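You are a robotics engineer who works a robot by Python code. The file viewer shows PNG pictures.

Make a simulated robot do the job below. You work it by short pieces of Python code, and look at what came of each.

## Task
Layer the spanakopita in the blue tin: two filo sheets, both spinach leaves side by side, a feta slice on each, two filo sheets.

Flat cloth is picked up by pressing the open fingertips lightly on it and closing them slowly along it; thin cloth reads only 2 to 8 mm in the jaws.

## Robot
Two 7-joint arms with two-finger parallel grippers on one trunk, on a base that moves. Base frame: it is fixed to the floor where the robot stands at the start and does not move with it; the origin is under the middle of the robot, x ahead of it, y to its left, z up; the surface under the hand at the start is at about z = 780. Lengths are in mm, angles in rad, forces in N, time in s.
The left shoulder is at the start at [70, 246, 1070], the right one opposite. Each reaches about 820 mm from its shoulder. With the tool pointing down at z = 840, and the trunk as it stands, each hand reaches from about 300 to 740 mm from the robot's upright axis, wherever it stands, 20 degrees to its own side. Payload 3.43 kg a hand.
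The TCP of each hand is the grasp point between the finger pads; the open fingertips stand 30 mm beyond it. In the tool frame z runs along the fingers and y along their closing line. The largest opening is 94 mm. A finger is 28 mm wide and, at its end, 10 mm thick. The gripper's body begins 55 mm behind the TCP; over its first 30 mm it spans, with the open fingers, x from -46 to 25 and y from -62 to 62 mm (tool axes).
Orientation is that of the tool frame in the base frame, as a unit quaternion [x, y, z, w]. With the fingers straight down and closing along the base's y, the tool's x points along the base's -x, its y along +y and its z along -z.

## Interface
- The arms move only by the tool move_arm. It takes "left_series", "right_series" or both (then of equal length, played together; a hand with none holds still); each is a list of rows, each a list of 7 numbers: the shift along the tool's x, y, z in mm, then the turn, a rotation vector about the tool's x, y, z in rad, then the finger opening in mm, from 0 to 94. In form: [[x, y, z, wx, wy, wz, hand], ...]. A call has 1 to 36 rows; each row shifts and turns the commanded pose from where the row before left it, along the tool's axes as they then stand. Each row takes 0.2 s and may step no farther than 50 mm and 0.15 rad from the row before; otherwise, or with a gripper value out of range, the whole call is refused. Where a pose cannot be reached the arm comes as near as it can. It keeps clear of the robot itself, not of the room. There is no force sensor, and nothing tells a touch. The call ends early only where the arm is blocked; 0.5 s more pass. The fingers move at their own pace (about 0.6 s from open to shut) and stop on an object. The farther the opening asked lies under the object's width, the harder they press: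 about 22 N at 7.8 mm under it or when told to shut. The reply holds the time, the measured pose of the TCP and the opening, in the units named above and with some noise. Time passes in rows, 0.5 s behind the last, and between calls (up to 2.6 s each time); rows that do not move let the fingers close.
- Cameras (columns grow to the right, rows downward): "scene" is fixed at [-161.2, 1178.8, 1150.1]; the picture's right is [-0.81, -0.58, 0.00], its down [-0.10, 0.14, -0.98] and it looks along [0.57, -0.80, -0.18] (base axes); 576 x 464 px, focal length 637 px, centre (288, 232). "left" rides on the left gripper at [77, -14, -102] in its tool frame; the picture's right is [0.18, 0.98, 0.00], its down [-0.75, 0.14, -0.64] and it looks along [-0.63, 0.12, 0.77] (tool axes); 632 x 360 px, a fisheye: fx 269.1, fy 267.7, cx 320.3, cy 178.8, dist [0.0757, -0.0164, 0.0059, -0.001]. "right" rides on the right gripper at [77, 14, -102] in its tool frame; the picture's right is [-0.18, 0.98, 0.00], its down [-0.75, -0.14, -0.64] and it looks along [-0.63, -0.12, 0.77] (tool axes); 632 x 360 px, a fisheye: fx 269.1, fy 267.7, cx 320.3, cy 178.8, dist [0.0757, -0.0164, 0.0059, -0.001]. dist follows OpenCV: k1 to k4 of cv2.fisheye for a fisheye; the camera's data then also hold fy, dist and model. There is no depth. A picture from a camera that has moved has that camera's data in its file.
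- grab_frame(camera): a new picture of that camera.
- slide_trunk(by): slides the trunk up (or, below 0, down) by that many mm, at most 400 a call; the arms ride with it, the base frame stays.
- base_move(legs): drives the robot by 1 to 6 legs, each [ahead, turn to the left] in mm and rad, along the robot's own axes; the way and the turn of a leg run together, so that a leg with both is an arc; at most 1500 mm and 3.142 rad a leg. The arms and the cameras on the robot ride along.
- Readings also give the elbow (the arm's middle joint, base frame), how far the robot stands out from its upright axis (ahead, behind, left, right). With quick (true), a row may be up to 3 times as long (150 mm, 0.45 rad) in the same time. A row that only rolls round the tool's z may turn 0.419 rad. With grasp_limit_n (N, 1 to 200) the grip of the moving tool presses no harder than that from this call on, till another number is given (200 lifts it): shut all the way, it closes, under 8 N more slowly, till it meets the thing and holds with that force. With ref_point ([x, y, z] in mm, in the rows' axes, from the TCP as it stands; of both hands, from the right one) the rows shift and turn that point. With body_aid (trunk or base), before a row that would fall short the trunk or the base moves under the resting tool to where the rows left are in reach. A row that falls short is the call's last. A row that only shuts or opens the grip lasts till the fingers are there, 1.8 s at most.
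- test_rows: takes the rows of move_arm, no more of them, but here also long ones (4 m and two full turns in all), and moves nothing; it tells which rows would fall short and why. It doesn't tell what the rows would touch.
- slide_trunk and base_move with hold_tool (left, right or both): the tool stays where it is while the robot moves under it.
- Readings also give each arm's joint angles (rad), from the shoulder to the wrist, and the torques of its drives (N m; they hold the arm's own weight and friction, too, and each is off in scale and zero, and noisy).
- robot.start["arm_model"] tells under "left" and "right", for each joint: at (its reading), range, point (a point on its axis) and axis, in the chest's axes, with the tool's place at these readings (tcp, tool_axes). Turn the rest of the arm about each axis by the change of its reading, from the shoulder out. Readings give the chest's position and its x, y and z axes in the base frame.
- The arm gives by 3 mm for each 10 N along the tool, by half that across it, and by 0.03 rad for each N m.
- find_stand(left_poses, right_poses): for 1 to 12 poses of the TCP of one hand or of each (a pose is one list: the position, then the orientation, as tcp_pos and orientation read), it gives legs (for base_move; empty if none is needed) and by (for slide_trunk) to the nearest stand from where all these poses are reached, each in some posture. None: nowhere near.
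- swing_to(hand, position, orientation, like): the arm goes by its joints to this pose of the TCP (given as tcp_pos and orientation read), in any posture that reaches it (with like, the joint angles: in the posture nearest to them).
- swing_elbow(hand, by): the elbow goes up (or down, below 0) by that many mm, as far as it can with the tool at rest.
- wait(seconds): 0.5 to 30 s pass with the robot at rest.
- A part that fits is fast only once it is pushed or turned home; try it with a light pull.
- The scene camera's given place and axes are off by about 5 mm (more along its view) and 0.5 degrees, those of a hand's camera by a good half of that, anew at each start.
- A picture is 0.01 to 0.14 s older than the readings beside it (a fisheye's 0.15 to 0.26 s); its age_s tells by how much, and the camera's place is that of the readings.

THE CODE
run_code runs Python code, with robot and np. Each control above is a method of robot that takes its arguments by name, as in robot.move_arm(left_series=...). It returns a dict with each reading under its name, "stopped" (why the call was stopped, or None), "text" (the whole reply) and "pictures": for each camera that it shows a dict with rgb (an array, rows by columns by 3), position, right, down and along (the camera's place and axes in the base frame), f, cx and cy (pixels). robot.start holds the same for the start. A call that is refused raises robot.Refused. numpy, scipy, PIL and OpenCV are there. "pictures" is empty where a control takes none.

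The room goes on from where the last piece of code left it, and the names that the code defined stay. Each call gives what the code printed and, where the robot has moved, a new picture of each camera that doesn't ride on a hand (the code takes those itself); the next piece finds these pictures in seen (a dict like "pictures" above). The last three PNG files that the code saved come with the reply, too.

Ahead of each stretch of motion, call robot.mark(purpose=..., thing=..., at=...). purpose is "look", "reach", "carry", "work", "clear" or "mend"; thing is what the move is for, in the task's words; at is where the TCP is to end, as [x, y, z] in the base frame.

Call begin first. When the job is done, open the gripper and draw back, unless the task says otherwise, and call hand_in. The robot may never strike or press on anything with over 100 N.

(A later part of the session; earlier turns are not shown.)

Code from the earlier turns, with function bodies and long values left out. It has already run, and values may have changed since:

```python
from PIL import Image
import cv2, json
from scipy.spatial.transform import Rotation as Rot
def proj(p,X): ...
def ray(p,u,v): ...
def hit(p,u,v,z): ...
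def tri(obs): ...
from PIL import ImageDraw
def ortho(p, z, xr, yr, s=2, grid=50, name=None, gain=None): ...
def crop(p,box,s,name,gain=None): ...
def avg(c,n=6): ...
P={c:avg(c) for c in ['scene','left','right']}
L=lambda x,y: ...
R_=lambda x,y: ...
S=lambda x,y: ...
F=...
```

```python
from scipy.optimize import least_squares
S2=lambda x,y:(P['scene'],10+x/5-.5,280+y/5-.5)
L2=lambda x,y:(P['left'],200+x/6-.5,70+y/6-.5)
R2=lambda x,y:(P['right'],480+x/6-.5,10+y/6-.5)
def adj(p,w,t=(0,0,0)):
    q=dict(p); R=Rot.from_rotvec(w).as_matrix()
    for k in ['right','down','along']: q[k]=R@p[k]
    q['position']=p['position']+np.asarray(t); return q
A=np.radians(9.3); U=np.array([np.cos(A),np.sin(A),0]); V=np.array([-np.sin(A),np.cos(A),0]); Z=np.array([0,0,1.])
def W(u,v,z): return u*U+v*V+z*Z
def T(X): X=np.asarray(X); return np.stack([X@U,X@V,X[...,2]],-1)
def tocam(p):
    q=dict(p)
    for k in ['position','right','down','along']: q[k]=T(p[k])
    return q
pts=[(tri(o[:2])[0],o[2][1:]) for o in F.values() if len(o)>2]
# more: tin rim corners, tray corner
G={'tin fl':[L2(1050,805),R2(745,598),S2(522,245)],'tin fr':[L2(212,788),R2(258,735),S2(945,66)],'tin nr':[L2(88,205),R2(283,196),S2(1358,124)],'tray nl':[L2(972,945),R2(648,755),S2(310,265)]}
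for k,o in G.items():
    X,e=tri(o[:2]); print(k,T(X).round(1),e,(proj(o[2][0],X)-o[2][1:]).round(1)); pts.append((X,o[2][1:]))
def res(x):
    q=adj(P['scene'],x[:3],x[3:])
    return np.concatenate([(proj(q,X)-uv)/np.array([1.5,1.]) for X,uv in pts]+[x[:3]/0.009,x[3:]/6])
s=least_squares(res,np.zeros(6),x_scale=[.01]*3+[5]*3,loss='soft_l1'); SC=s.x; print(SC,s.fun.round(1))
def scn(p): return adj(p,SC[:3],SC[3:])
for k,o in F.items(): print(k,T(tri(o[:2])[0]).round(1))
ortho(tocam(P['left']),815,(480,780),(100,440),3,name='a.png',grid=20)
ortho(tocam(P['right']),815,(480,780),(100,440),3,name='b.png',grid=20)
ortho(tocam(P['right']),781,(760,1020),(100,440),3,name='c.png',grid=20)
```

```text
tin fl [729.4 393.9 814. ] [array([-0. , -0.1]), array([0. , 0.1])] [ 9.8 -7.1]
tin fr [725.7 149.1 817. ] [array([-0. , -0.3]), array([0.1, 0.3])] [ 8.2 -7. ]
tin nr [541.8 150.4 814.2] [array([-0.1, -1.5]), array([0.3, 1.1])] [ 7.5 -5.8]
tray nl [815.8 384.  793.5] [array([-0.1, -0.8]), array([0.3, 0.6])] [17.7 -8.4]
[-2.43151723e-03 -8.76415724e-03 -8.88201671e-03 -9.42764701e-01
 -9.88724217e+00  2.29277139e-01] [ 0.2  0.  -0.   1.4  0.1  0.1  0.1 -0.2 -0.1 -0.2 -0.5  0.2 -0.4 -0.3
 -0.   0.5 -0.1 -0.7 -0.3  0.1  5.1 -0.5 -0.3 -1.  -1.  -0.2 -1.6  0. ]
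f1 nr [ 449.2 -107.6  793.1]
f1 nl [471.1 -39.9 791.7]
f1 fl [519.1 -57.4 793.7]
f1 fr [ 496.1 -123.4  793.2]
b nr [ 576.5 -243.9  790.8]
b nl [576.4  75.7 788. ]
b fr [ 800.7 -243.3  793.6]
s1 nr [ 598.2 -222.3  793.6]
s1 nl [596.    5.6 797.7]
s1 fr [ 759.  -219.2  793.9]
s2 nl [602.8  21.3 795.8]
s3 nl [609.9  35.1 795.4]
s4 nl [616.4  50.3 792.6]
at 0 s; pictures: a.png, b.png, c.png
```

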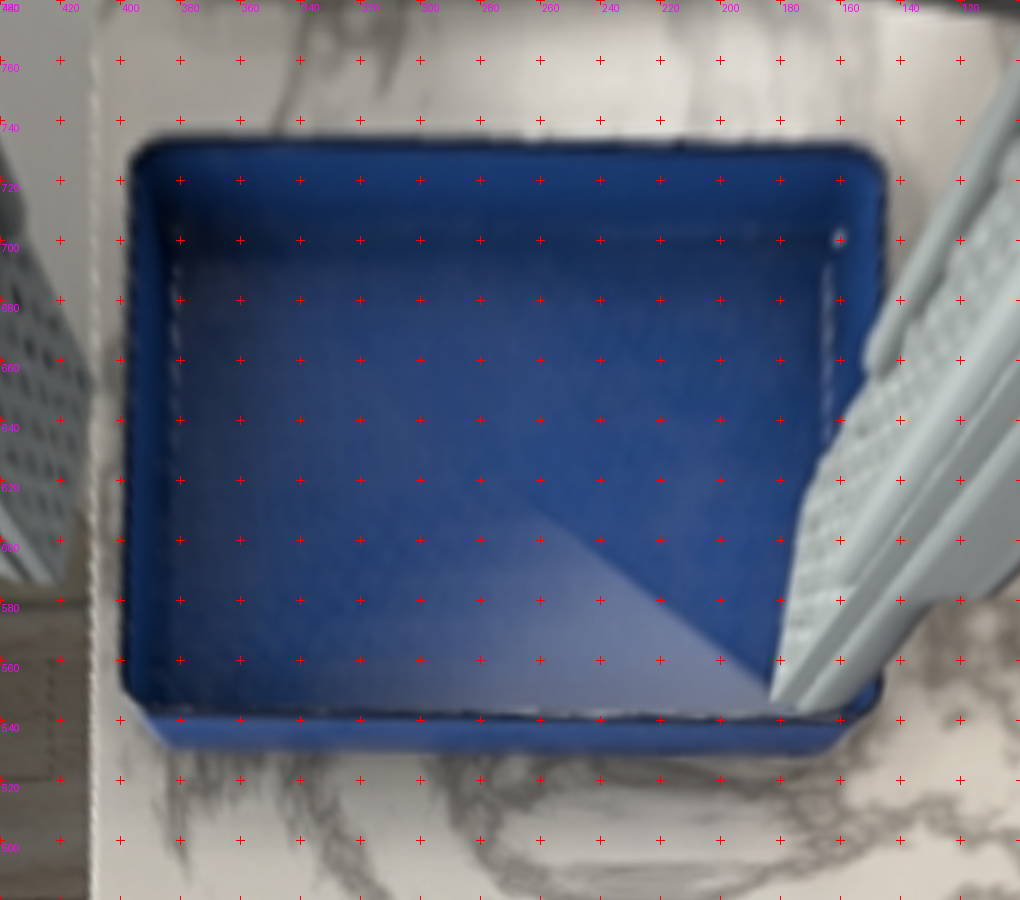

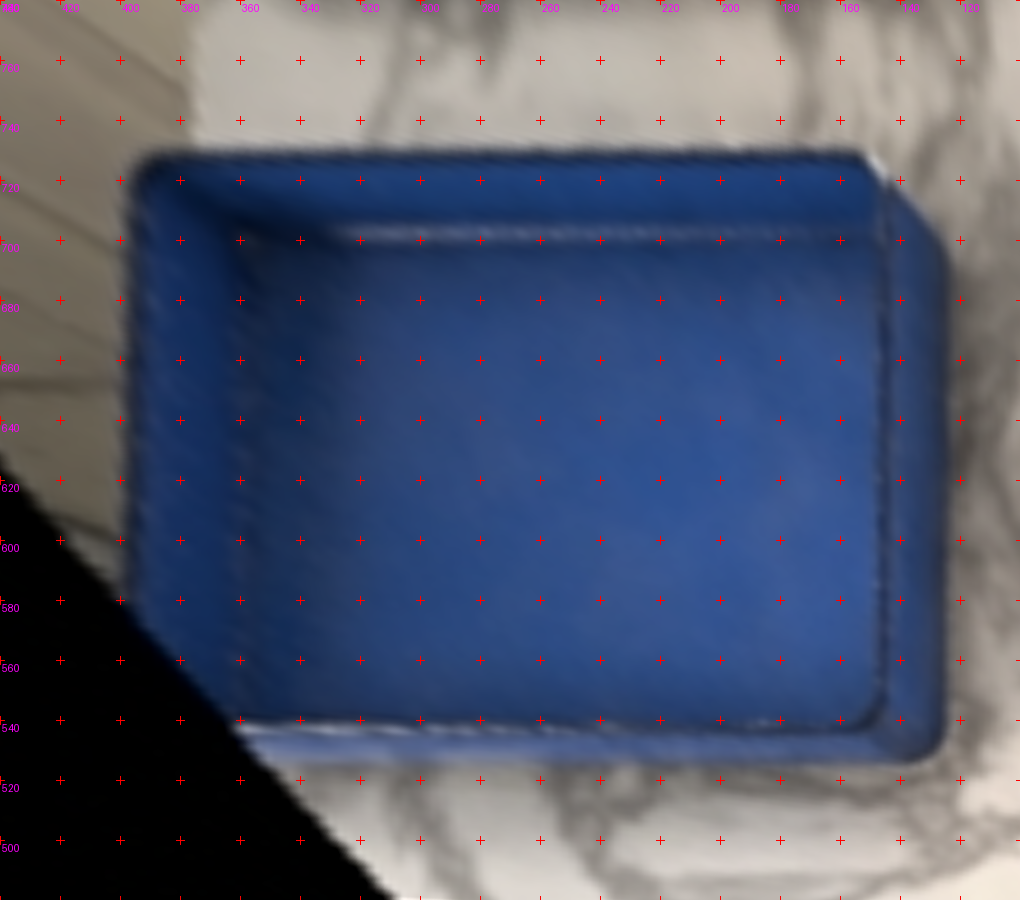

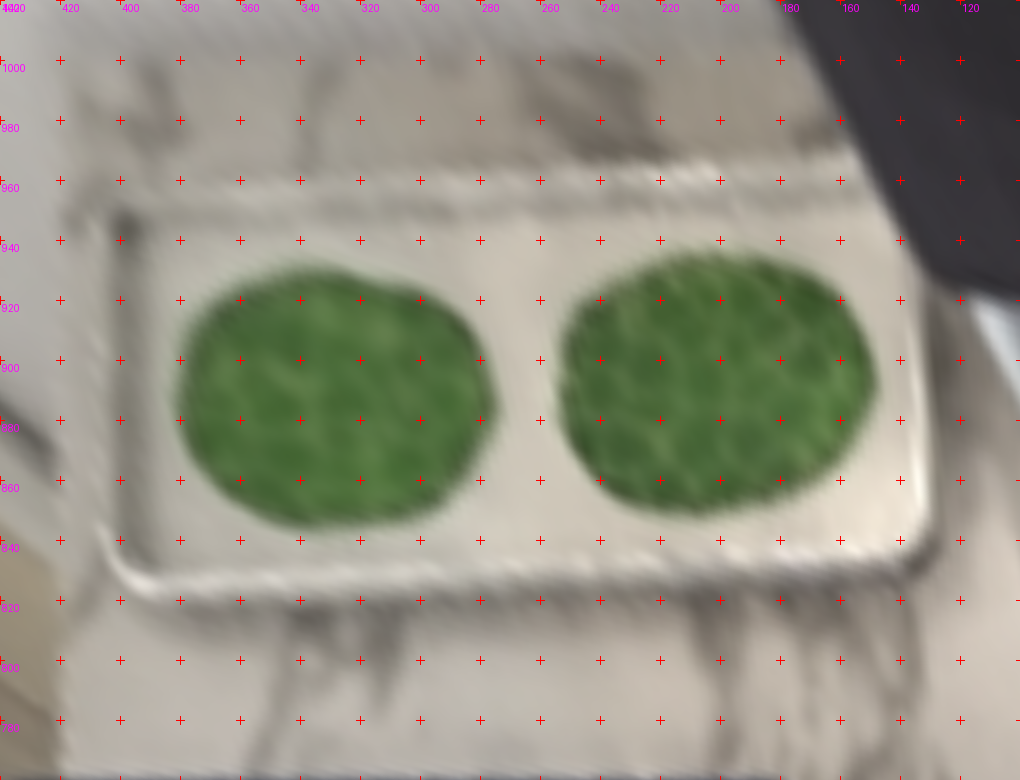

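```python
def ori(xdir,tilt=0.):
    # tool down; tool x along the table angle xdir (deg from U); tilt (deg) about tool y
    a=A+np.radians(xdir); x=np.array([np.cos(a),np.sin(a),0]); z=-Z; y=np.cross(z,x)
    return Rot.from_matrix(np.stack([x,y,z],1))*Rot.from_rotvec([0,np.radians(tilt),0])
def pose(u,v,z,xdir,tilt=0): return list(map(float,W(u,v,z)))+list(map(float,ori(xdir,tilt).as_quat()))
lv=[pose(887,328,812,180),pose(892,201,812,180)]
fl=[pose(679,-222,822,270),pose(635,160,815,270),pose(635,385,1040,270)]
ft=[pose(484,-82,815,270),pose(486,-200,815,270)]
for name,kw in [('L all',dict(left_poses=lv+fl+ft)),('L leaves',dict(left_poses=lv)),('L filo',dict(left_poses=fl)),('R filo',dict(right_poses=fl)),('both',dict(left_poses=lv,right_poses=fl+ft))]:
    try:
        r=robot.find_stand(**kw); print(name,r['text'] if isinstance(r,dict) else r)
    except Exception as e: print(name,e)
print(r)
```

```text
L all legs: [[0.0, 0.321], [237.2, 0.0], [0.0, -0.583]]
by: 0.0
L leaves legs: [[0.0, 0.244], [309.2, 0.0], [0.0, -0.244]]
by: 0.0
L filo legs: [[0.0, -0.464], [167.7, 0.0], [0.0, 0.202]]
by: 0.0
R filo legs: [[0.0, 0.983], [270.4, 0.0], [0.0, -0.459]]
by: 100.0
both legs: None
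by: None
{'stopped': None, 'text': 'legs: None\nby: None', 'legs': None, 'by': None, 'pictures': {}}
at 0 s; pictures: scene
```

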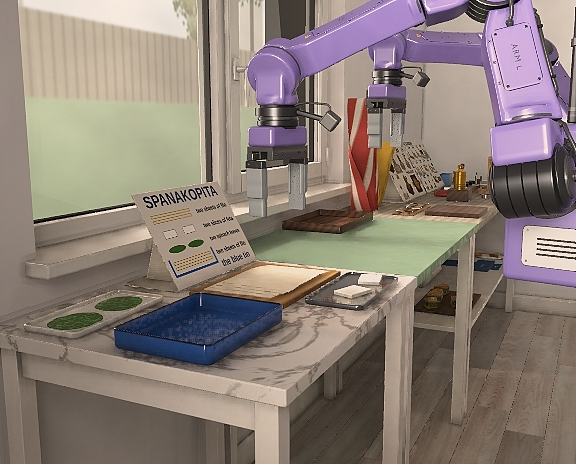

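```python
def endof(legs,x=0,y=0,h=0):
    for a,t in legs:
        if abs(t)<1e-9: x+=a*np.cos(h);y+=a*np.sin(h)
        else: x+=a/t*(np.sin(h+t)-np.sin(h)); y+=-a/t*(np.cos(h+t)-np.cos(h))
        h+=t
    return x,y,h
for u,v in [(950,200),(1000,200),(1050,200),(1100,200),(1200,200),(950,0),(950,400),(950,600),(1050,600)]:
    r=robot.find_stand(left_poses=[pose(u,v,900,180)])
    if r['legs'] is None: print(u,v,None); continue
    x,y,h=endof(r['legs']); print(u,v,T([x,y,0]).round(),round(np.degrees(h-A),1),r['by'])
sc=scn(P['scene'])
for nm,uv in {'corner nl':(286,389),'corner nr':(416,277),'corner fl':(0,326)}.items(): print(nm,T(hit(sc,*uv,778)).round())
for nm,uv in {'green leg foot':(458,424),'back foot':(331,398)}.items(): print(nm,T(hit(sc,*uv,0)).round())
crop(P['scene'],(230,200,576,464),4,'a.png')
```

```text
950 200 [308.  25.   0.] -24.3 0.0
1000 200 [308.  25.   0.] -39.3 0.0
1050 200 [308.  25.   0.] -39.3 0.0
1100 200 [308.  25.   0.] -39.3 0.0
1200 200 [639. 655.   0.] -99.3 0.0
950 0 [308.  25.   0.] -39.3 0.0
950 400 [308.  25.   0.] -24.3 0.0
950 600 [639. 655.   0.] -9.3 0.0
1050 600 [639. 655.   0.] -9.3 0.0
corner nl [402. 416. 778.]
corner nr [ 403. -307.  778.]
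corner fl [1010.  385.  778.]
green leg foot [  439. -1166.     0.]
back foot [  969. -1177.     0.]
at 0 s; pictures: scene, a.png
```

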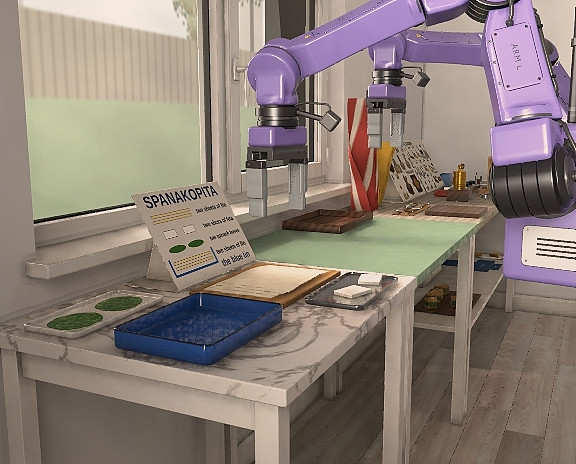

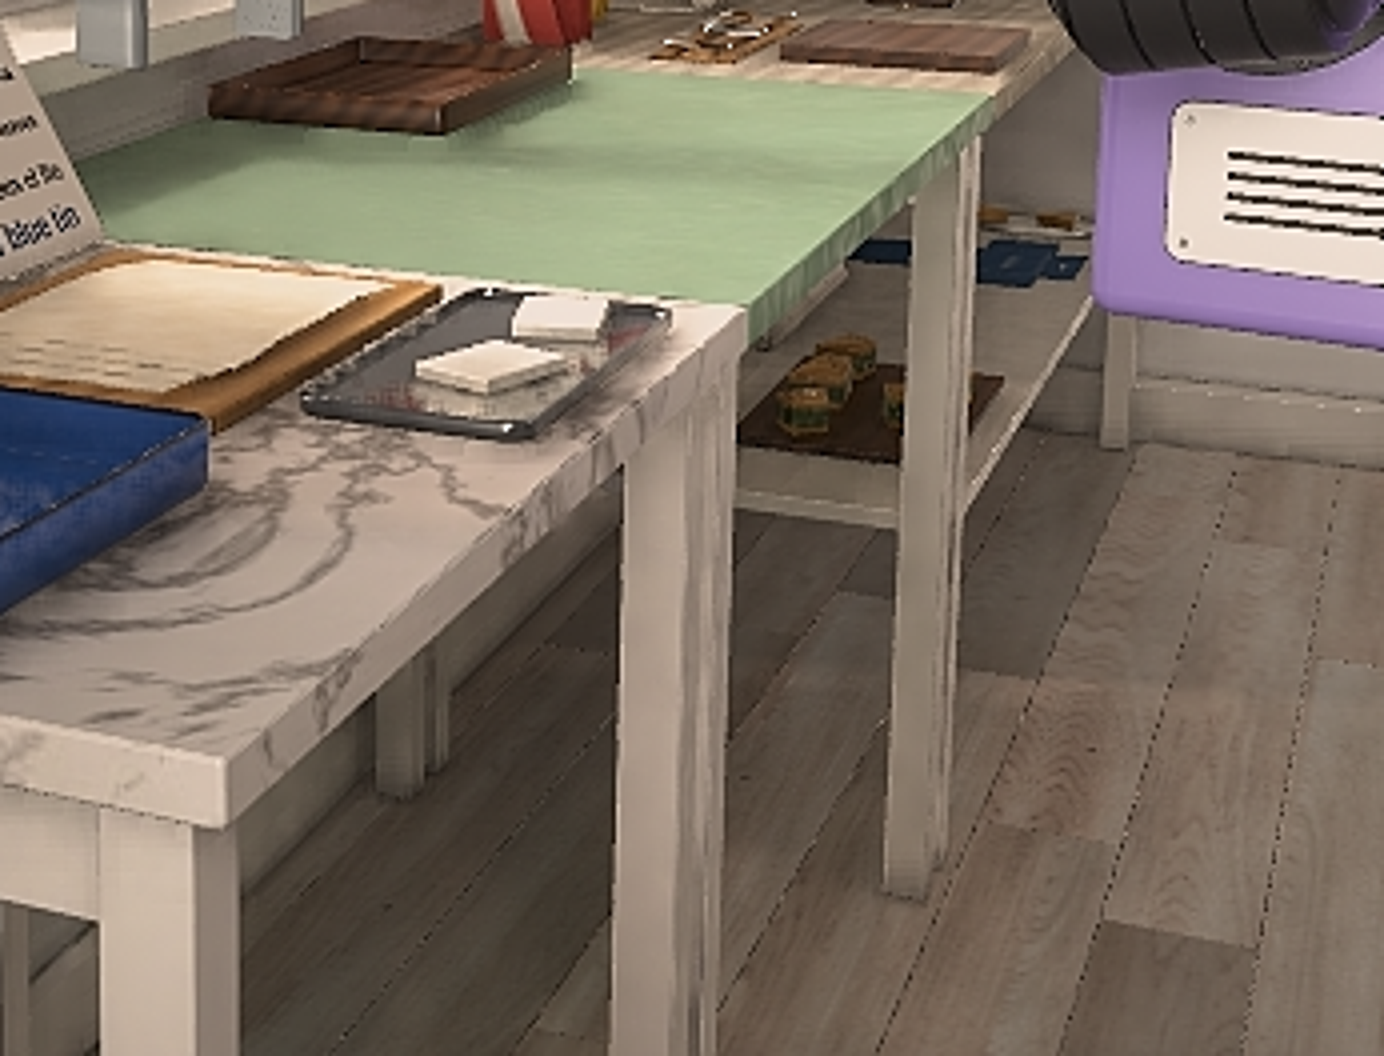

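```python
AM=robot.start['arm_model']
def fk(side,q):
    m=AM[side]; R=np.eye(3); t=np.zeros(3); ax=[];pt=[]
    for i in range(7):
        a=np.array(m['axis'][i]);a=a/np.linalg.norm(a); p=np.array(m['point'][i])
        ax.append(R@a); pt.append(R@p+t)
        Ri=Rot.from_rotvec(a*(q[i]-m['at'][i])).as_matrix()
        t=R@(p-Ri@p)+t; R=R@Ri
    return R@np.array(m['tcp'])+t, R@np.array(m['tool_axes']).T, np.array(ax),np.array(pt)
def jac(side,q):
    p,R,ax,pt=fk(side,q); return np.vstack([np.cross(ax,p-pt).T,ax.T])
def ik(side,p,R,q0):
    rg=np.array(AM[side]['range'])
    def f(q):
        pp,RR,_,_=fk(side,q); return np.r_[pp-p,200*Rot.from_matrix(RR@R.T).as_rotvec(),1.0*(q-q0)]
    s=least_squares(f,np.clip(q0,rg[:,0]+.011,rg[:,1]-.011),bounds=(rg[:,0]+.01,rg[:,1]-.01),max_nfev=60); return s.x,np.linalg.norm(s.fun[:6])
def chk(ub,vb,hd,zc,poses,side='left'):
    Rb=Rot.from_rotvec([0,0,A+np.radians(hd)]).as_matrix(); c=W(ub,vb,zc); q=np.array(AM[side]['at'])
    for ps in poses:
        pp=pose(*ps); p=Rb.T@(np.array(pp[:3])-c); R=Rb.T@Rot.from_quat(pp[3:]).as_matrix()
        q,e=ik(side,p,R,q); print(ps,p.round(),round(e,1),q.round(2),fk(side,q)[3][3].round())
seq=[(679,-222,950,230),(679,-222,822,270),(679,-100,1000,270),(635,150,1080,270),(635,380,1060,270),(635,260,950,270),(635,160,815,270),(760,250,900,220),(887,328,812,180),(892,201,812,180),(635,330,820,180),(635,210,820,180),(484,-82,815,250),(486,-200,815,285),(635,330,820,270)]
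for st in [(155,-37,-35,1070),(190,0,-28,1070)]:
    print(st); chk(*st,seq)
```

```text
(155, -37, -35, 1070)
(679, -222, 950, 230) [ 535.  149. -120.] 0.0 [ 2.6  -0.39 -0.07  1.59  0.77 -1.23  1.74] [233. 138. 215.]
(679, -222, 822, 270) [ 535.  149. -248.] 0.0 [ 2.33 -0.39 -0.06  1.6   0.7  -0.89  2.32] [284. 138. 164.]
(679, -100, 1000, 270) [465. 249. -70.] 0.0 [ 2.88 -0.26 -0.17  1.9   0.68 -1.23  2.25] [171. 176. 264.]
(635, 150, 1080, 270) [286. 428.  10.] 14.4 [ 2.96 -0.39 -0.98  2.12  0.85 -1.58  1.55] [137. 159. 269.]
(635, 380, 1060, 270) [154. 617. -10.] 0.0 [ 2.96  0.08 -1.43  1.87  0.58 -1.39  1.08] [126. 298. 281.]
(635, 260, 950, 270) [ 223.  519. -120.] 0.0 [ 2.85 -0.05 -1.14  2.27  0.65 -0.97  1.05] [165. 259. 275.]
(635, 160, 815, 270) [ 280.  437. -255.] 0.0 [ 2.64  0.13 -0.7   2.38  0.77 -0.43  0.98] [226. 304. 239.]
(760, 250, 900, 220) [ 331.  582. -170.] 0.0 [ 2.71  0.32 -0.88  1.84  0.44 -0.92  0.49] [199. 360. 235.]
(887, 328, 812, 180) [ 390.  719. -258.] 0.0 [ 2.23  0.84 -0.57  1.01  0.36 -1.15 -0.07] [228. 472.  92.]
(892, 201, 812, 180) [ 467.  618. -258.] 0.0 [ 2.22  0.59 -0.48  1.21  0.37 -1.04  0.09] [271. 419. 119.]
(635, 330, 820, 180) [ 183.  576. -250.] 0.0 [ 2.92  0.52 -1.18  2.14  0.19 -0.51 -0.55] [134. 413. 230.]
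(635, 210, 820, 180) [ 252.  478. -250.] 0.0 [ 2.79  0.32 -0.85  2.34  0.28 -0.39 -0.35] [179. 358. 245.]
(484, -82, 815, 250) [ 295.  152. -255.] 2.0 [ 2.85 -0.39  0.35  2.5   0.94 -0.39  1.58] [172. 126. 245.]
(486, -200, 815, 285) [ 365.   56. -255.] 0.0 [ 2.69 -0.39  0.47  2.13  0.39 -0.51  2.94] [209. 123. 225.]
(635, 330, 820, 270) [ 183.  576. -250.] 0.0 [ 2.96  0.53 -1.19  2.14  0.09 -0.51  1.1 ] [124. 417. 230.]
(190, 0, -28, 1070)
(679, -222, 950, 230) [ 536.   34. -120.] 0.0 [ 2.54 -0.39  0.21  1.4   0.57 -1.27  2.01] [243. 130. 203.]
(679, -222, 822, 270) [ 536.   34. -248.] 0.0 [ 2.28 -0.39  0.21  1.4   0.36 -0.95  2.67] [291. 130. 150.]
(679, -100, 1000, 270) [479. 141. -70.] 0.0 [ 2.84 -0.12  0.21  1.79  0.4  -1.22  2.6 ] [183. 205. 265.]
(635, 150, 1080, 270) [322. 341.  10.] 102.8 [ 2.96  0.8   0.31  1.85 -0.03 -2.04  2.99] [136. 447. 201.]
(635, 380, 1060, 270) [215. 544. -10.] 0.0 [ 2.96 -0.13 -1.24  2.05  0.63 -1.38  1.12] [132. 236. 284.]
(635, 260, 950, 270) [ 271.  438. -120.] 0.0 [ 2.87 -0.27 -0.89  2.39  0.77 -1.    1.11] [163. 191. 270.]
(635, 160, 815, 270) [ 318.  350. -255.] 0.0 [ 2.61 -0.12 -0.42  2.43  1.   -0.46  1.01] [239. 225. 236.]
(760, 250, 900, 220) [ 386.  488. -170.] 0.0 [ 2.64  0.09 -0.7   1.96  0.59 -0.9   0.49] [226. 292. 241.]
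(887, 328, 812, 180) [ 461.  617. -258.] 0.0 [ 2.22  0.56 -0.53  1.24  0.44 -1.03 -0.08] [275. 413. 122.]
(892, 201, 812, 180) [ 525.  507. -258.] 0.0 [ 2.18  0.32 -0.42  1.32  0.49 -0.98  0.1 ] [307. 350. 133.]
(635, 330, 820, 180) [ 238.  500. -250.] 0.0 [ 2.83  0.37 -0.93  2.3   0.21 -0.41 -0.49] [167. 374. 243.]
(635, 210, 820, 180) [ 294.  394. -250.] 0.0 [ 2.74  0.16 -0.55  2.43  0.36 -0.34 -0.25] [203. 307. 251.]
(484, -82, 815, 250) [ 298.   66. -255.] 0.1 [ 2.83 -0.39  0.61  2.35  0.49 -0.39  2.13] [172. 120. 242.]
(486, -200, 815, 285) [ 355.  -38. -255.] 24.5 [ 2.62 -0.39  0.62  1.99  0.31 -0.55  2.99] [222. 120. 214.]
(635, 330, 820, 270) [ 238.  500. -250.] 0.0 [ 2.96  0.46 -0.94  2.3  -0.2  -0.43  1.45] [133. 396. 241.]
at 0 s; pictures: none, as the robot has not moved
```

```python
for st in [(165,-50,-38,1150),(170,-60,-40,1190)]:
    print(st); chk(*st,seq)
```

```text
(165, -50, -38, 1150)
(679, -222, 950, 230) [ 511.  181. -200.] 0.0 [ 2.51 -0.39 -0.1   1.75  0.78 -0.96  1.57] [252. 139. 200.]
(679, -222, 822, 270) [ 511.  181. -328.] 0.0 [ 2.17 -0.39 -0.14  1.66  0.8  -0.68  2.12] [309. 140. 127.]
(679, -100, 1000, 270) [ 436.  277. -150.] 0.0 [ 2.77 -0.3  -0.24  2.08  0.76 -0.96  2.  ] [197. 168. 250.]
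(635, 150, 1080, 270) [247. 447. -70.] 0.0 [ 2.96 -0.36 -1.01  2.37  0.74 -1.19  1.33] [137. 169. 273.]
(635, 380, 1060, 270) [106. 628. -90.] 0.0 [ 2.96  0.22 -1.52  1.97  0.52 -1.11  0.89] [122. 340. 271.]
(635, 260, 950, 270) [ 180.  534. -200.] 0.0 [ 2.84  0.22 -1.2   2.31  0.55 -0.64  0.86] [161. 337. 261.]
(635, 160, 815, 270) [ 241.  455. -335.] 0.0 [ 2.56  0.54 -0.71  2.32  0.56 -0.07  0.85] [218. 412. 187.]
(760, 250, 900, 220) [ 284.  603. -250.] 0.0 [ 2.69  0.55 -0.91  1.87  0.27 -0.67  0.43] [188. 418. 203.]
(887, 328, 812, 180) [ 336.  742. -338.] 0.0 [ 2.09  1.04 -0.42  0.95  0.23 -1.02 -0.12] [202. 502.  44.]
(892, 201, 812, 180) [ 418.  645. -338.] 0.0 [ 2.1   0.78 -0.39  1.19  0.23 -0.87  0.04] [254. 458.  77.]
(635, 330, 820, 180) [ 136.  589. -330.] 0.0 [ 2.94  0.81 -1.29  2.05  0.07 -0.31 -0.63] [114. 475. 175.]
(635, 210, 820, 180) [ 210.  494. -330.] 0.0 [ 2.69  0.63 -0.9   2.28  0.16 -0.12 -0.48] [182. 436. 190.]
(484, -82, 815, 250) [ 271.  171. -335.] 0.0 [2.22 0.36 0.38 2.49 1.05 0.64 0.52] [305. 337. 145.]
(486, -200, 815, 285) [ 345.   79. -335.] 0.0 [2.04 0.25 0.68 2.14 1.4  0.83 0.8 ] [335. 300. 108.]
(635, 330, 820, 270) [ 136.  589. -330.] 0.0 [ 2.49  0.68 -1.15  2.05  1.13 -0.49  0.17] [205. 450. 158.]
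(170, -60, -40, 1190)
(679, -222, 950, 230) [ 494.  203. -240.] 0.0 [ 2.44 -0.39 -0.14  1.83  0.83 -0.83  1.44] [265. 140. 187.]
(679, -222, 822, 270) [ 494.  203. -368.] 0.0 [ 2.07 -0.39 -0.19  1.68  0.94 -0.6   1.96] [321. 141. 103.]
(679, -100, 1000, 270) [ 416.  297. -190.] 0.0 [ 2.68 -0.33 -0.3   2.16  0.88 -0.84  1.81] [218. 162. 236.]
(635, 150, 1080, 270) [ 221.  460. -110.] 0.0 [ 2.96 -0.24 -1.05  2.44  0.64 -0.99  1.24] [137. 204. 280.]
(635, 380, 1060, 270) [  73.  636. -130.] 0.0 [ 2.96  0.33 -1.59  1.98  0.52 -0.99  0.77] [118. 369. 259.]
(635, 260, 950, 270) [ 151.  544. -240.] 0.0 [ 2.85  0.39 -1.26  2.3   0.53 -0.49  0.74] [152. 382. 244.]
(635, 160, 815, 270) [ 215.  467. -375.] 0.0 [ 2.54  0.75 -0.75  2.26  0.51  0.06  0.72] [200. 459. 150.]
(760, 250, 900, 220) [ 253.  617. -290.] 0.0 [ 2.67  0.68 -0.95  1.85  0.25 -0.57  0.35] [181. 446. 180.]
(887, 328, 812, 180) [ 300.  758. -378.] 0.0 [ 1.9   1.12 -0.31  0.86  0.28 -0.99 -0.2 ] [191. 511.  11.]
(892, 201, 812, 180) [ 385.  664. -378.] 0.0 [ 2.    0.85 -0.37  1.15  0.27 -0.81 -0.05] [247. 472.  50.]
(635, 330, 820, 180) [ 106.  598. -370.] 0.0 [ 2.96  0.95 -1.37  1.97  0.17 -0.24 -0.81] [102. 499. 141.]
(635, 210, 820, 180) [ 183.  506. -370.] 0.0 [ 2.66  0.81 -0.95  2.21  0.26 -0.02 -0.71] [170. 472. 154.]
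(484, -82, 815, 250) [ 255.  185. -375.] 0.0 [1.99 0.54 0.39 2.46 0.75 0.83 0.54] [314. 385.  78.]
(486, -200, 815, 285) [ 332.   96. -375.] 0.0 [1.81 0.41 0.74 2.14 1.08 0.98 0.85] [341. 342.  43.]
(635, 330, 820, 270) [ 106.  598. -370.] 0.0 [ 2.51  0.87 -1.17  1.97  1.16 -0.42  0.04] [178. 484. 128.]
at 0 s; pictures: none, as the robot has not moved
```

```python
robot.mark(purpose='reach',thing='filo sheet',at=[float(c) for c in W(698,10,1042)])
r=robot.base_move(legs=[[90,0],[58,-0.466]])
print(r['text']); last=r
P1={c:avg(c,3) for c in ['left','right']}
crop(P1['left'],(0,0,632,360),2,'a.png');crop(P1['right'],(0,0,632,360),2,'b.png')
print(T(r['left_tcp_pos']),T(r['right_tcp_pos']))
```

```text
time: 2.9
left_tcp_pos: [689.6, 123.6, 1041.1]
left_orientation: [0.232, 0.973, 0.0, 0.0]
left_opening: 94.0
left_joint angles: [2.96, -0.154, -0.45, 1.925, 0.614, -1.332, -0.155]
left_joint torques: [8.98, -1.58, -2.64, -6.77, -0.1, 0.05, 0.2]
left_elbow: [377.2, 112.2, 1346.2]
right_tcp_pos: [521.8, -329.0, 1126.4]
right_orientation: [0.233, 0.973, 0.001, -0.001]
right_opening: 93.9
right_joint angles: [2.539, 0.44, 1.002, 1.524, 1.778, 1.946, -2.937]
right_joint torques: [14.49, 1.55, 5.65, -4.38, 0.06, -0.08, 0.04]
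right_elbow: [201.6, -427.8, 1285.1]
trunk travel left (down, up): [-650.0, 190.0]
robot x, y, heading: [145.1, -20.0, -0.468]
stands out: [531.0, 272.0, 429.0, 426.0]
chest position: [146.6, -13.5, 1069.4]
chest axes: [[0.8926, -0.4508, -0.0002], [0.4508, 0.8926, 0.0004], [0.0, -0.0004, 1.0]]
[ 700.50993432   10.53337152 1041.1       ] [ 461.77365568 -409.00040455 1126.4       ]
at 3 s; pictures: scene, a.png, b.png
```

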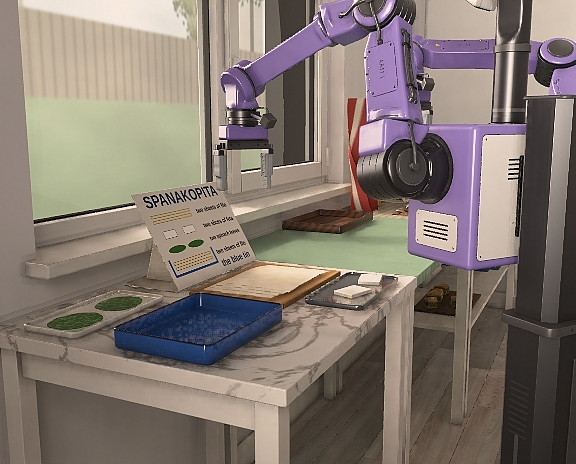

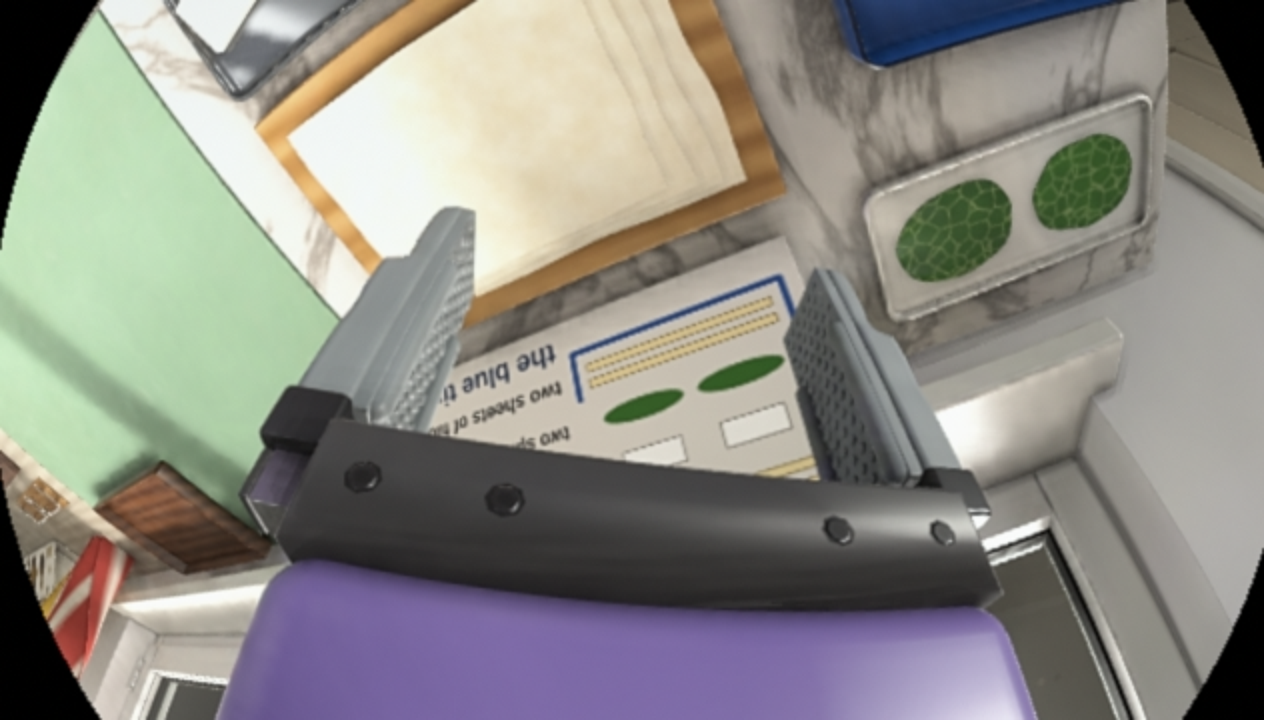

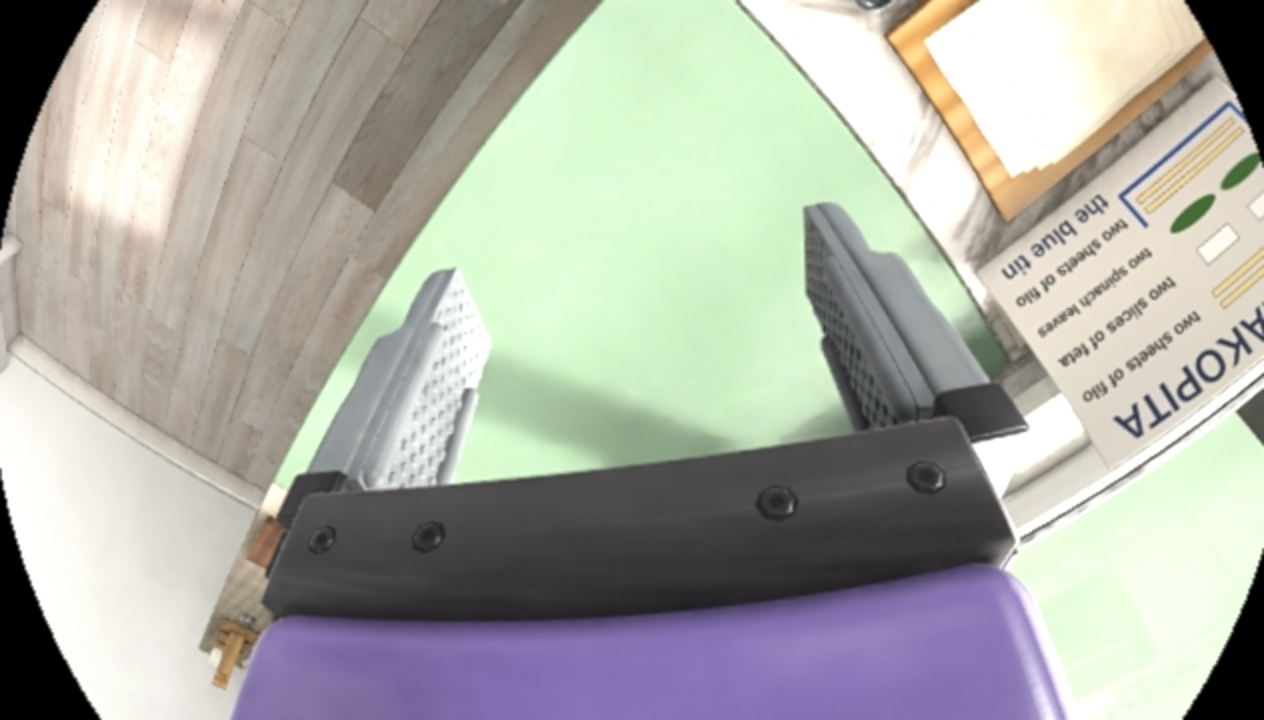

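```python
cmd=[np.array(last['left_tcp_pos'],float),Rot.from_quat(last['left_orientation'])]
cmd_open=94.
def rows_from(seq,start=None):
    p0,R0=start or cmd; out=[]
    for p,R,g in seq:
        d=R0.inv().apply(p-p0); w=(R0.inv()*R).as_rotvec()
        out.append([*map(float,d),*map(float,w),float(g)]); p0,R0=p,R
    return out
def wp(u,v,z,xdir,g,tilt=0): return (W(u,v,z),ori(xdir,tilt),g)
def test(ws):
    r=robot.test_rows(left_series=rows_from([wp(*w) for w in ws])); print(r['text'])
test([(679,-222,900,270,60),(679,-222,822,270,60),(679,-150,950,270,0),(670,0,1070,270,0),(635,150,1085,270,0),(635,370,1085,270,0),(635,370,1040,270,0),(635,260,950,270,0),(635,160,812,270,0),(635,160,900,270,60),(760,250,900,220,60),(887,328,880,180,60),(887,328,810,180,60),(887,328,900,180,0),(635,330,900,180,0),(635,330,815,180,0)])
test([(635,330,900,180,0),(892,201,880,180,60),(892,201,810,180,60),(892,201,900,180,60),(635,210,900,180,0),(635,210,815,180,0),(635,210,900,180,0),(484,-82,900,250,80),(484,-82,812,250,80),(484,-82,900,250,80),(635,330,900,270,0),(635,330,820,270,0),(635,330,900,270,0),(486,-200,900,285,80),(486,-200,812,285,80)])
ortho(tocam(P1['left']),795,(560,820),(-260,100),3,name='a.png',grid=20,gain=(100,255))
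ortho(tocam(P1['left']),781,(760,1020),(100,440),3,name='b.png',grid=20)
```

```text
left hand would fall short: row 4, 5, 6, 7, 8, 9 (row 4: the arm would meet the robot's body; short by 42.0 mm and 0.0 rad; another posture of the arm reaches the last pose; with body_aid the robot looks for a place from which the rows are in reach)
left hand would fall short: row 8, 9, 10, 11, 14, 15 (row 8: joint 4 at its end (1 is at the shoulder); short by 241.0 mm and 0.908 rad; another posture of the arm reaches the last pose; with body_aid the robot looks for a place from which the rows are in reach)
at 3 s; pictures: scene, a.png, b.png
```

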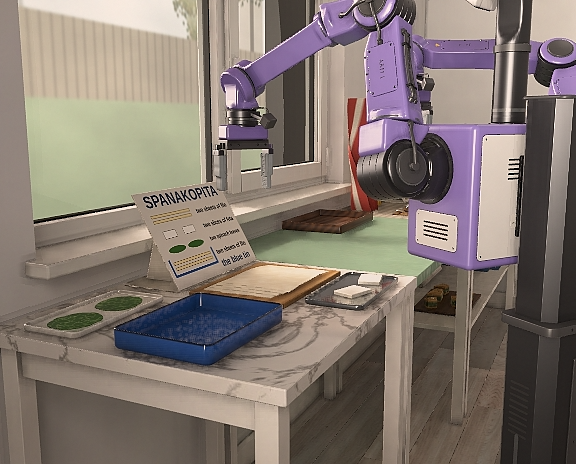

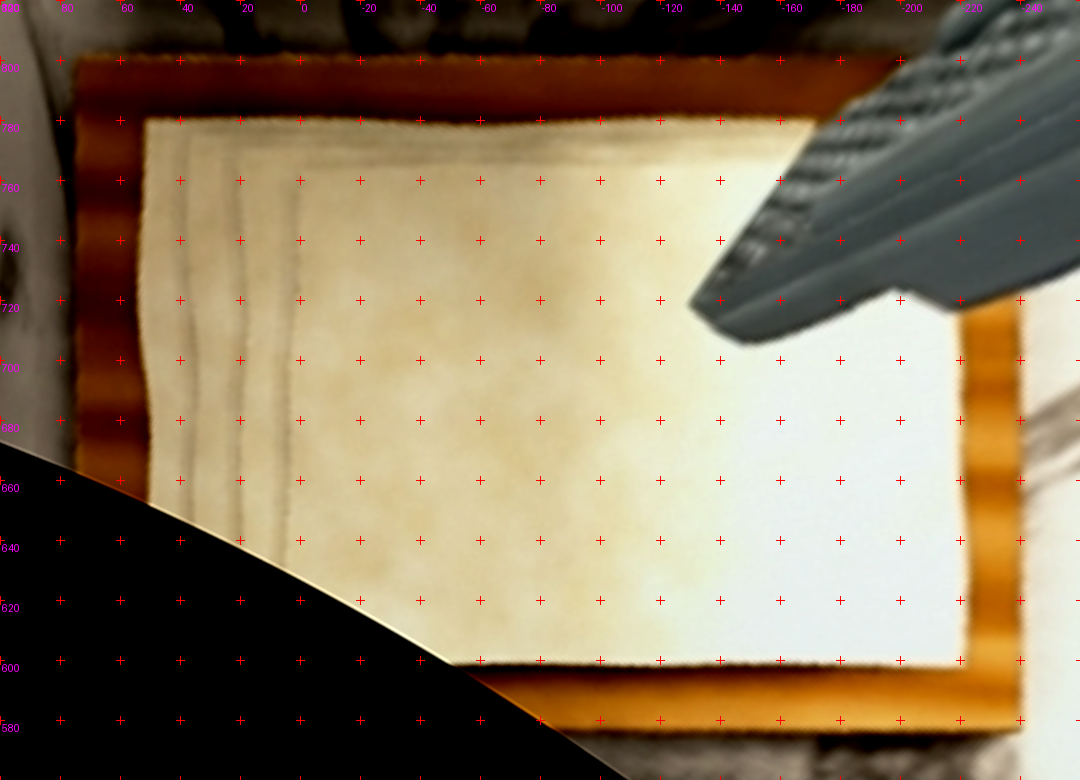

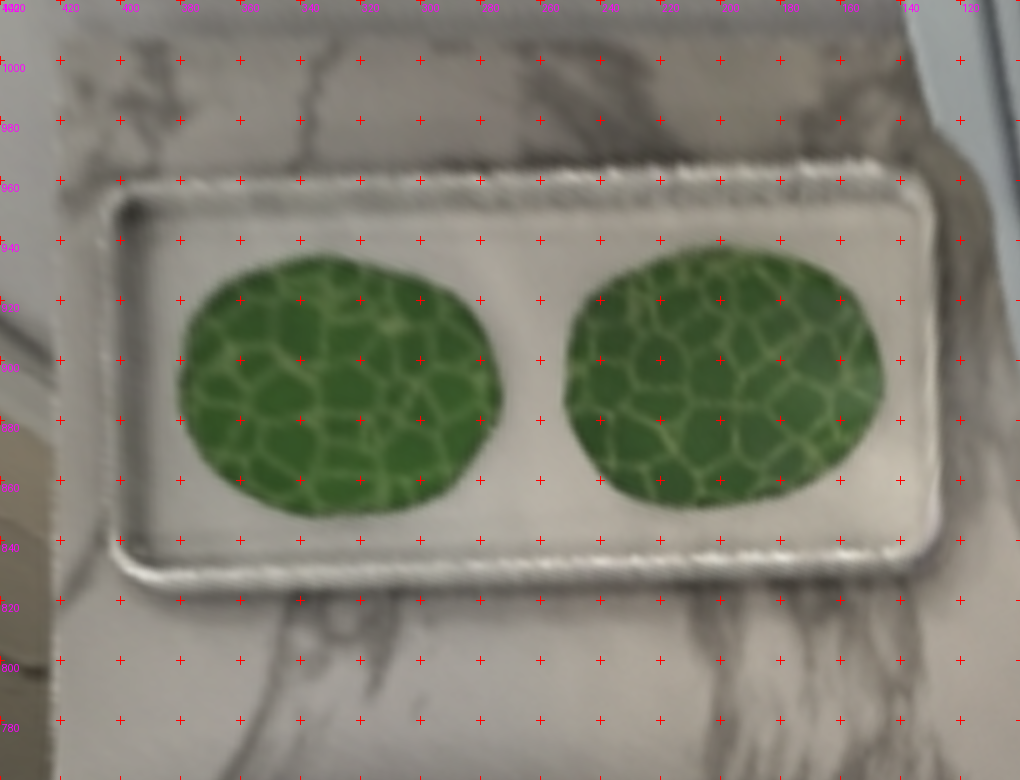

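```python
def test(ws,dz=0,**k):
    r=robot.test_rows(left_series=rows_from([wp(w[0],w[1],w[2]-dz,*w[3:]) for w in ws]),**k); print('  ',r['text'])
for dz in [60,90,120]:
    print(dz)
    test([(679,-222,900,270,60),(679,-222,822,270,60),(679,-150,950,270,0),(680,0,1070,270,0),(680,150,1085,270,0),(635,370,1085,270,0),(635,370,1040,270,0),(635,260,950,270,0),(635,160,812,270,0),(635,160,900,270,60),(760,250,900,220,60),(887,328,880,180,60),(887,328,810,180,60),(887,328,900,180,0),(635,330,900,180,0),(635,330,815,180,0)],dz)
    test([(892,201,880,180,60),(892,201,810,180,60),(892,201,900,180,60),(635,210,900,180,0),(635,210,815,180,0),(635,210,900,180,0),(620,0,900,220,0),(484,-82,900,250,80),(484,-82,812,250,80),(484,-82,900,250,80),(620,0,900,250,0),(635,330,900,270,0),(635,330,820,270,0),(635,330,900,270,0),(620,0,900,270,0),(486,-200,900,285,80),(486,-200,812,285,80)],dz)
    test([(635,210,900,180,0),(620,0,900,140,0),(484,-82,900,70,80),(484,-82,812,70,80),(484,-82,900,70,80),(620,0,900,90,0),(635,330,900,90,0),(635,330,820,90,0),(635,330,900,90,0),(620,0,900,90,0),(486,-200,900,105,80),(486,-200,812,105,80)],dz)
```

```text
60
   every row is in reach
   left hand would fall short: row 8, 10, 16, 17 (row 8: joint 4 at its end (1 is at the shoulder); short by 20.0 mm and 0.07 rad; another posture of the arm reaches the last pose; with body_aid the robot looks for a place from which the rows are in reach)
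   left hand would fall short: row 3 (row 3: joint 4 at its end (1 is at the shoulder); short by 18.0 mm and 0.14 rad; another posture of the arm reaches the last pose; with body_aid the robot looks for a place from which the rows are in reach)
90
   every row is in reach
   left hand would fall short: row 16, 17 (row 16: the arm would meet the robot's body; short by 25.0 mm and 0.035 rad; another posture of the arm reaches the last pose; with body_aid the robot looks for a place from which the rows are in reach)
   every row is in reach
120
   every row is in reach
   left hand would fall short: row 16, 17 (row 16: the arm would meet the robot's body; short by 38.0 mm and 0.035 rad; another posture of the arm reaches the last pose; with body_aid the robot looks for a place from which the rows are in reach)
   every row is in reach
at 3 s; pictures: scene
```

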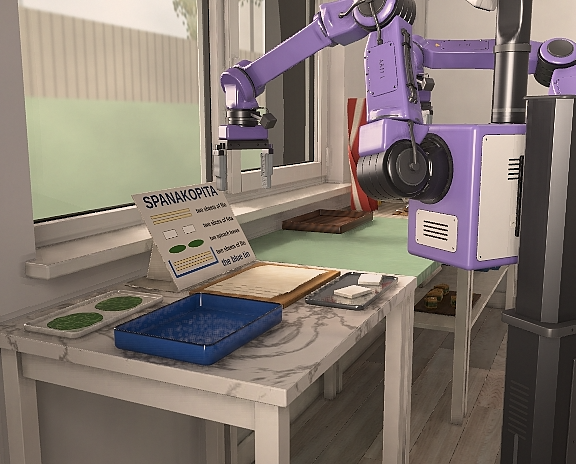

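```python
from scipy.interpolate import CubicSpline, PchipInterpolator
from scipy.spatial.transform import Slerp
cur=np.array([700.5,10.5,1041.1,180-26.8-9.3,94,0.])  # u,v,z,xdir,opening,tilt
def full(w): w=list(w); return np.array(w+[0]*(6-len(w)),float)
def plan(ws,vmax=45,wmax=0.14,ease=True,start=None,n=None):
    K=np.array([cur if start is None else start]+[full(w) for w in ws])
    c=lambda D:np.maximum(np.linalg.norm(D[:,:3],axis=1)/vmax,np.radians(np.hypot(D[:,3],D[:,5]))/wmax)
    s=np.r_[0,np.cumsum(np.maximum(c(np.diff(K,axis=0)),1e-3))]
    f=PchipInterpolator(s,K) if len(K)>2 else (lambda t:K[0]+np.outer(t/s[-1],K[1]-K[0]))
    tt=np.linspace(0,s[-1],2000); D=f(tt); ss=np.r_[0,np.cumsum(np.maximum(c(np.diff(D,axis=0)),1e-9))]
    L=ss[-1]
    for m in range(n or max(1,int(np.ceil(L))),200):
        wgt=np.ones(m)
        if ease and m>=3: wgt[0]=.5; wgt[-1]=.4
        if ease and m>=6: wgt[1]=.85; wgt[-2]=.75
        if L/wgt.sum()<=1.0001 or n: break
    return f(np.interp(np.cumsum(wgt)/wgt.sum()*L,ss,tt))
log=[]
def play(Q,check=True,**kw):
    global cur,last
    Q=np.array(Q); Q[:,4]=np.clip(Q[:,4],0,94)
    for i in range(0,len(Q),36):
        q=Q[i:i+36]
        rows=rows_from([wp(*w) for w in q])
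        if check:
            t=robot.test_rows(left_series=rows)['text']
            if 'every row is in reach' not in t: raise RuntimeError(t)
        r=robot.move_arm(left_series=rows,**kw); last=r
        cur=q[-1].copy(); cmd[0],cmd[1]=wp(*cur)[:2]
        e=(cmd[1].inv()*Rot.from_quat(r['left_orientation'])).as_rotvec()
        print('t',r['time'],'stop',r['stopped'],'tcp',T(r['left_tcp_pos']).round(1),'cmd',cur.round(1),'rot err',e.round(3),'open',r['left_opening'],'tq',r['left_joint torques'])
        if r['stopped']: print(r['text']); break
    return r
def go(ws,vmax=45,wmax=.14,ease=True,**kw): return play(plan(ws,vmax,wmax,ease),**kw)
def mark(purpose,thing,u,v,z): robot.mark(purpose=purpose,thing=thing,at=[float(round(c,1)) for c in W(u,v,z)])
def read(n=8):
    rs=[robot.grab_frame(camera='left') for i in range(n)]
    return rs
mark('reach','top filo sheet',679,-222,885)
r=robot.slide_trunk(by=90,hold_tool='left'); print(r['text'])
r=robot.grab_frame(camera='left'); print(r.keys()); print(r['text'])
```

```text
time: 5.0
left_tcp_pos: [689.5, 123.6, 1040.6]
left_orientation: [0.232, 0.973, 0.0, 0.0]
left_opening: 94.0
left_joint angles: [2.813, -0.112, -0.424, 2.035, 0.576, -1.018, -0.302]
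left_joint torques: [9.86, -2.49, -2.7, -5.28, -0.06, 0.11, 0.16]
left_elbow: [413.6, 103.8, 1424.3]
right_tcp_pos: [521.4, -327.8, 1215.4]
right_orientation: [0.233, 0.973, 0.0, -0.001]
right_opening: 93.9
right_joint angles: [2.538, 0.438, 1.002, 1.524, 1.778, 1.944, -2.937]
right_joint torques: [13.53, 1.5, 5.38, -4.06, 0.08, -0.1, 0.0]
right_elbow: [203.4, -429.6, 1374.0]
trunk travel left (down, up): [-740.0, 100.0]
robot x, y, heading: [145.0, -20.0, -0.468]
stands out: [531.0, 272.0, 429.0, 425.0]
chest position: [146.8, -12.9, 1160.5]
chest axes: [[0.8926, -0.4509, -0.0001], [0.4509, 0.8926, 0.0], [0.0001, -0.0001, 1.0]]
dict_keys(['stopped', 'text', 'taken', 'pictures'])
taken
at 5 s; pictures: scene
```

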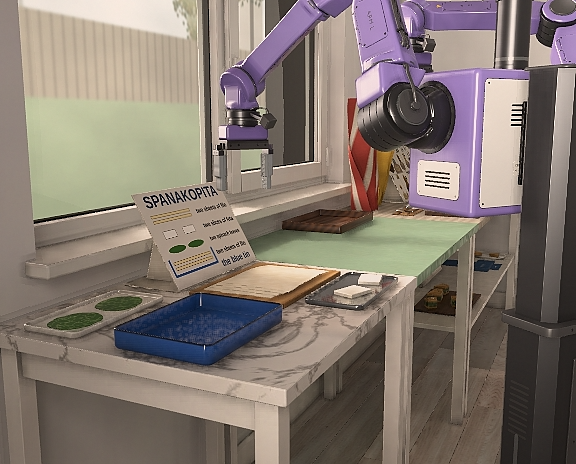

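```python
cmd=[np.array([689.55,123.6,1040.9]),ori(143.9)]
r=go([(680,-190,940,250,66),(680,-222,875,270,60)])
P2=avg('left',6)
crop(P2,(0,0,632,360),2,'a.png')
print(T(P2['position']))
```

```text
t 9.5 stop None tcp [ 678.7 -220.5  875.4] cmd [ 680. -222.  875.  270.   60.    0.] rot err [-0.004 -0.002  0.002] open 60.0 tq [15.24, 1.41, -1.96, -5.34, -0.03, 0.12, 0.23]
[ 693.447203   -299.29777254  976.5       ]
at 10 s; pictures: scene, a.png
```

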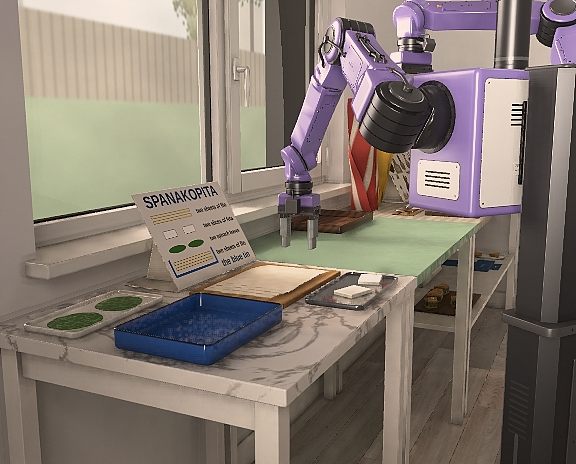

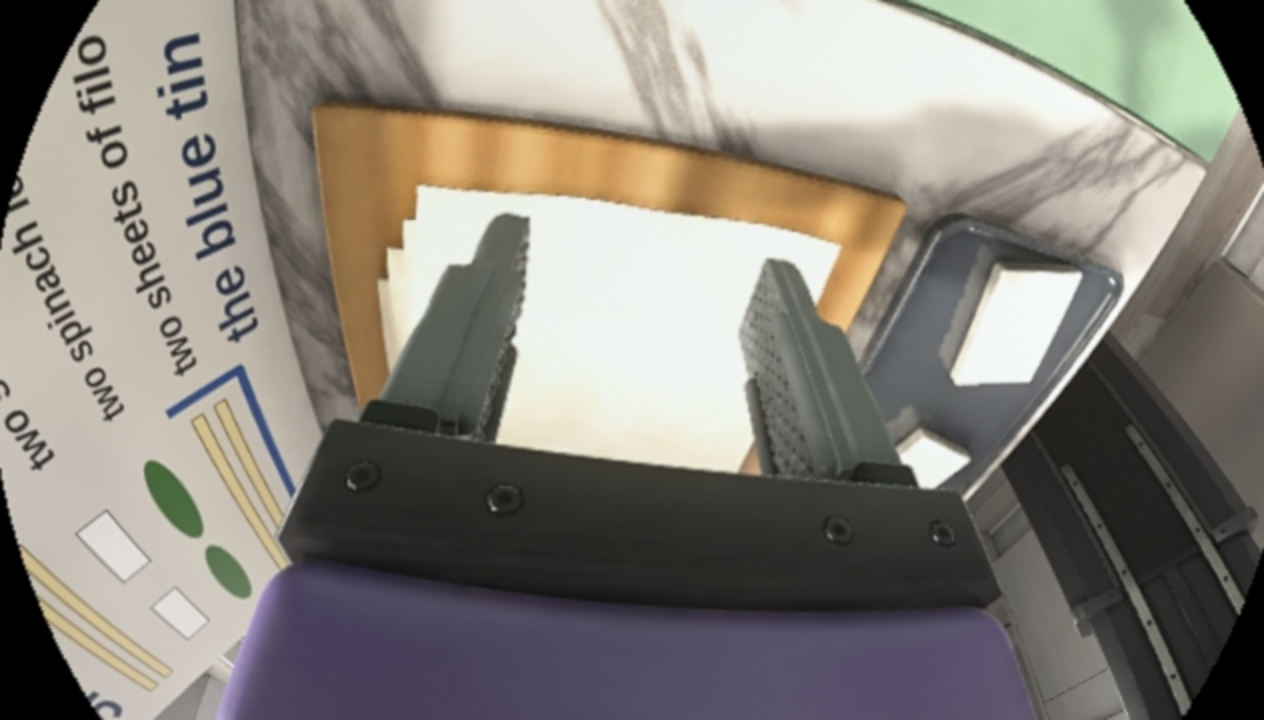

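```python
crop(P2,(70,30,290,230),6,'a.png');crop(P2,(350,70,590,260),6,'b.png');crop(P1['left'],(70,0,430,220),4,'c.png')
```

```text
at 10 s; pictures: a.png, b.png, c.png
```

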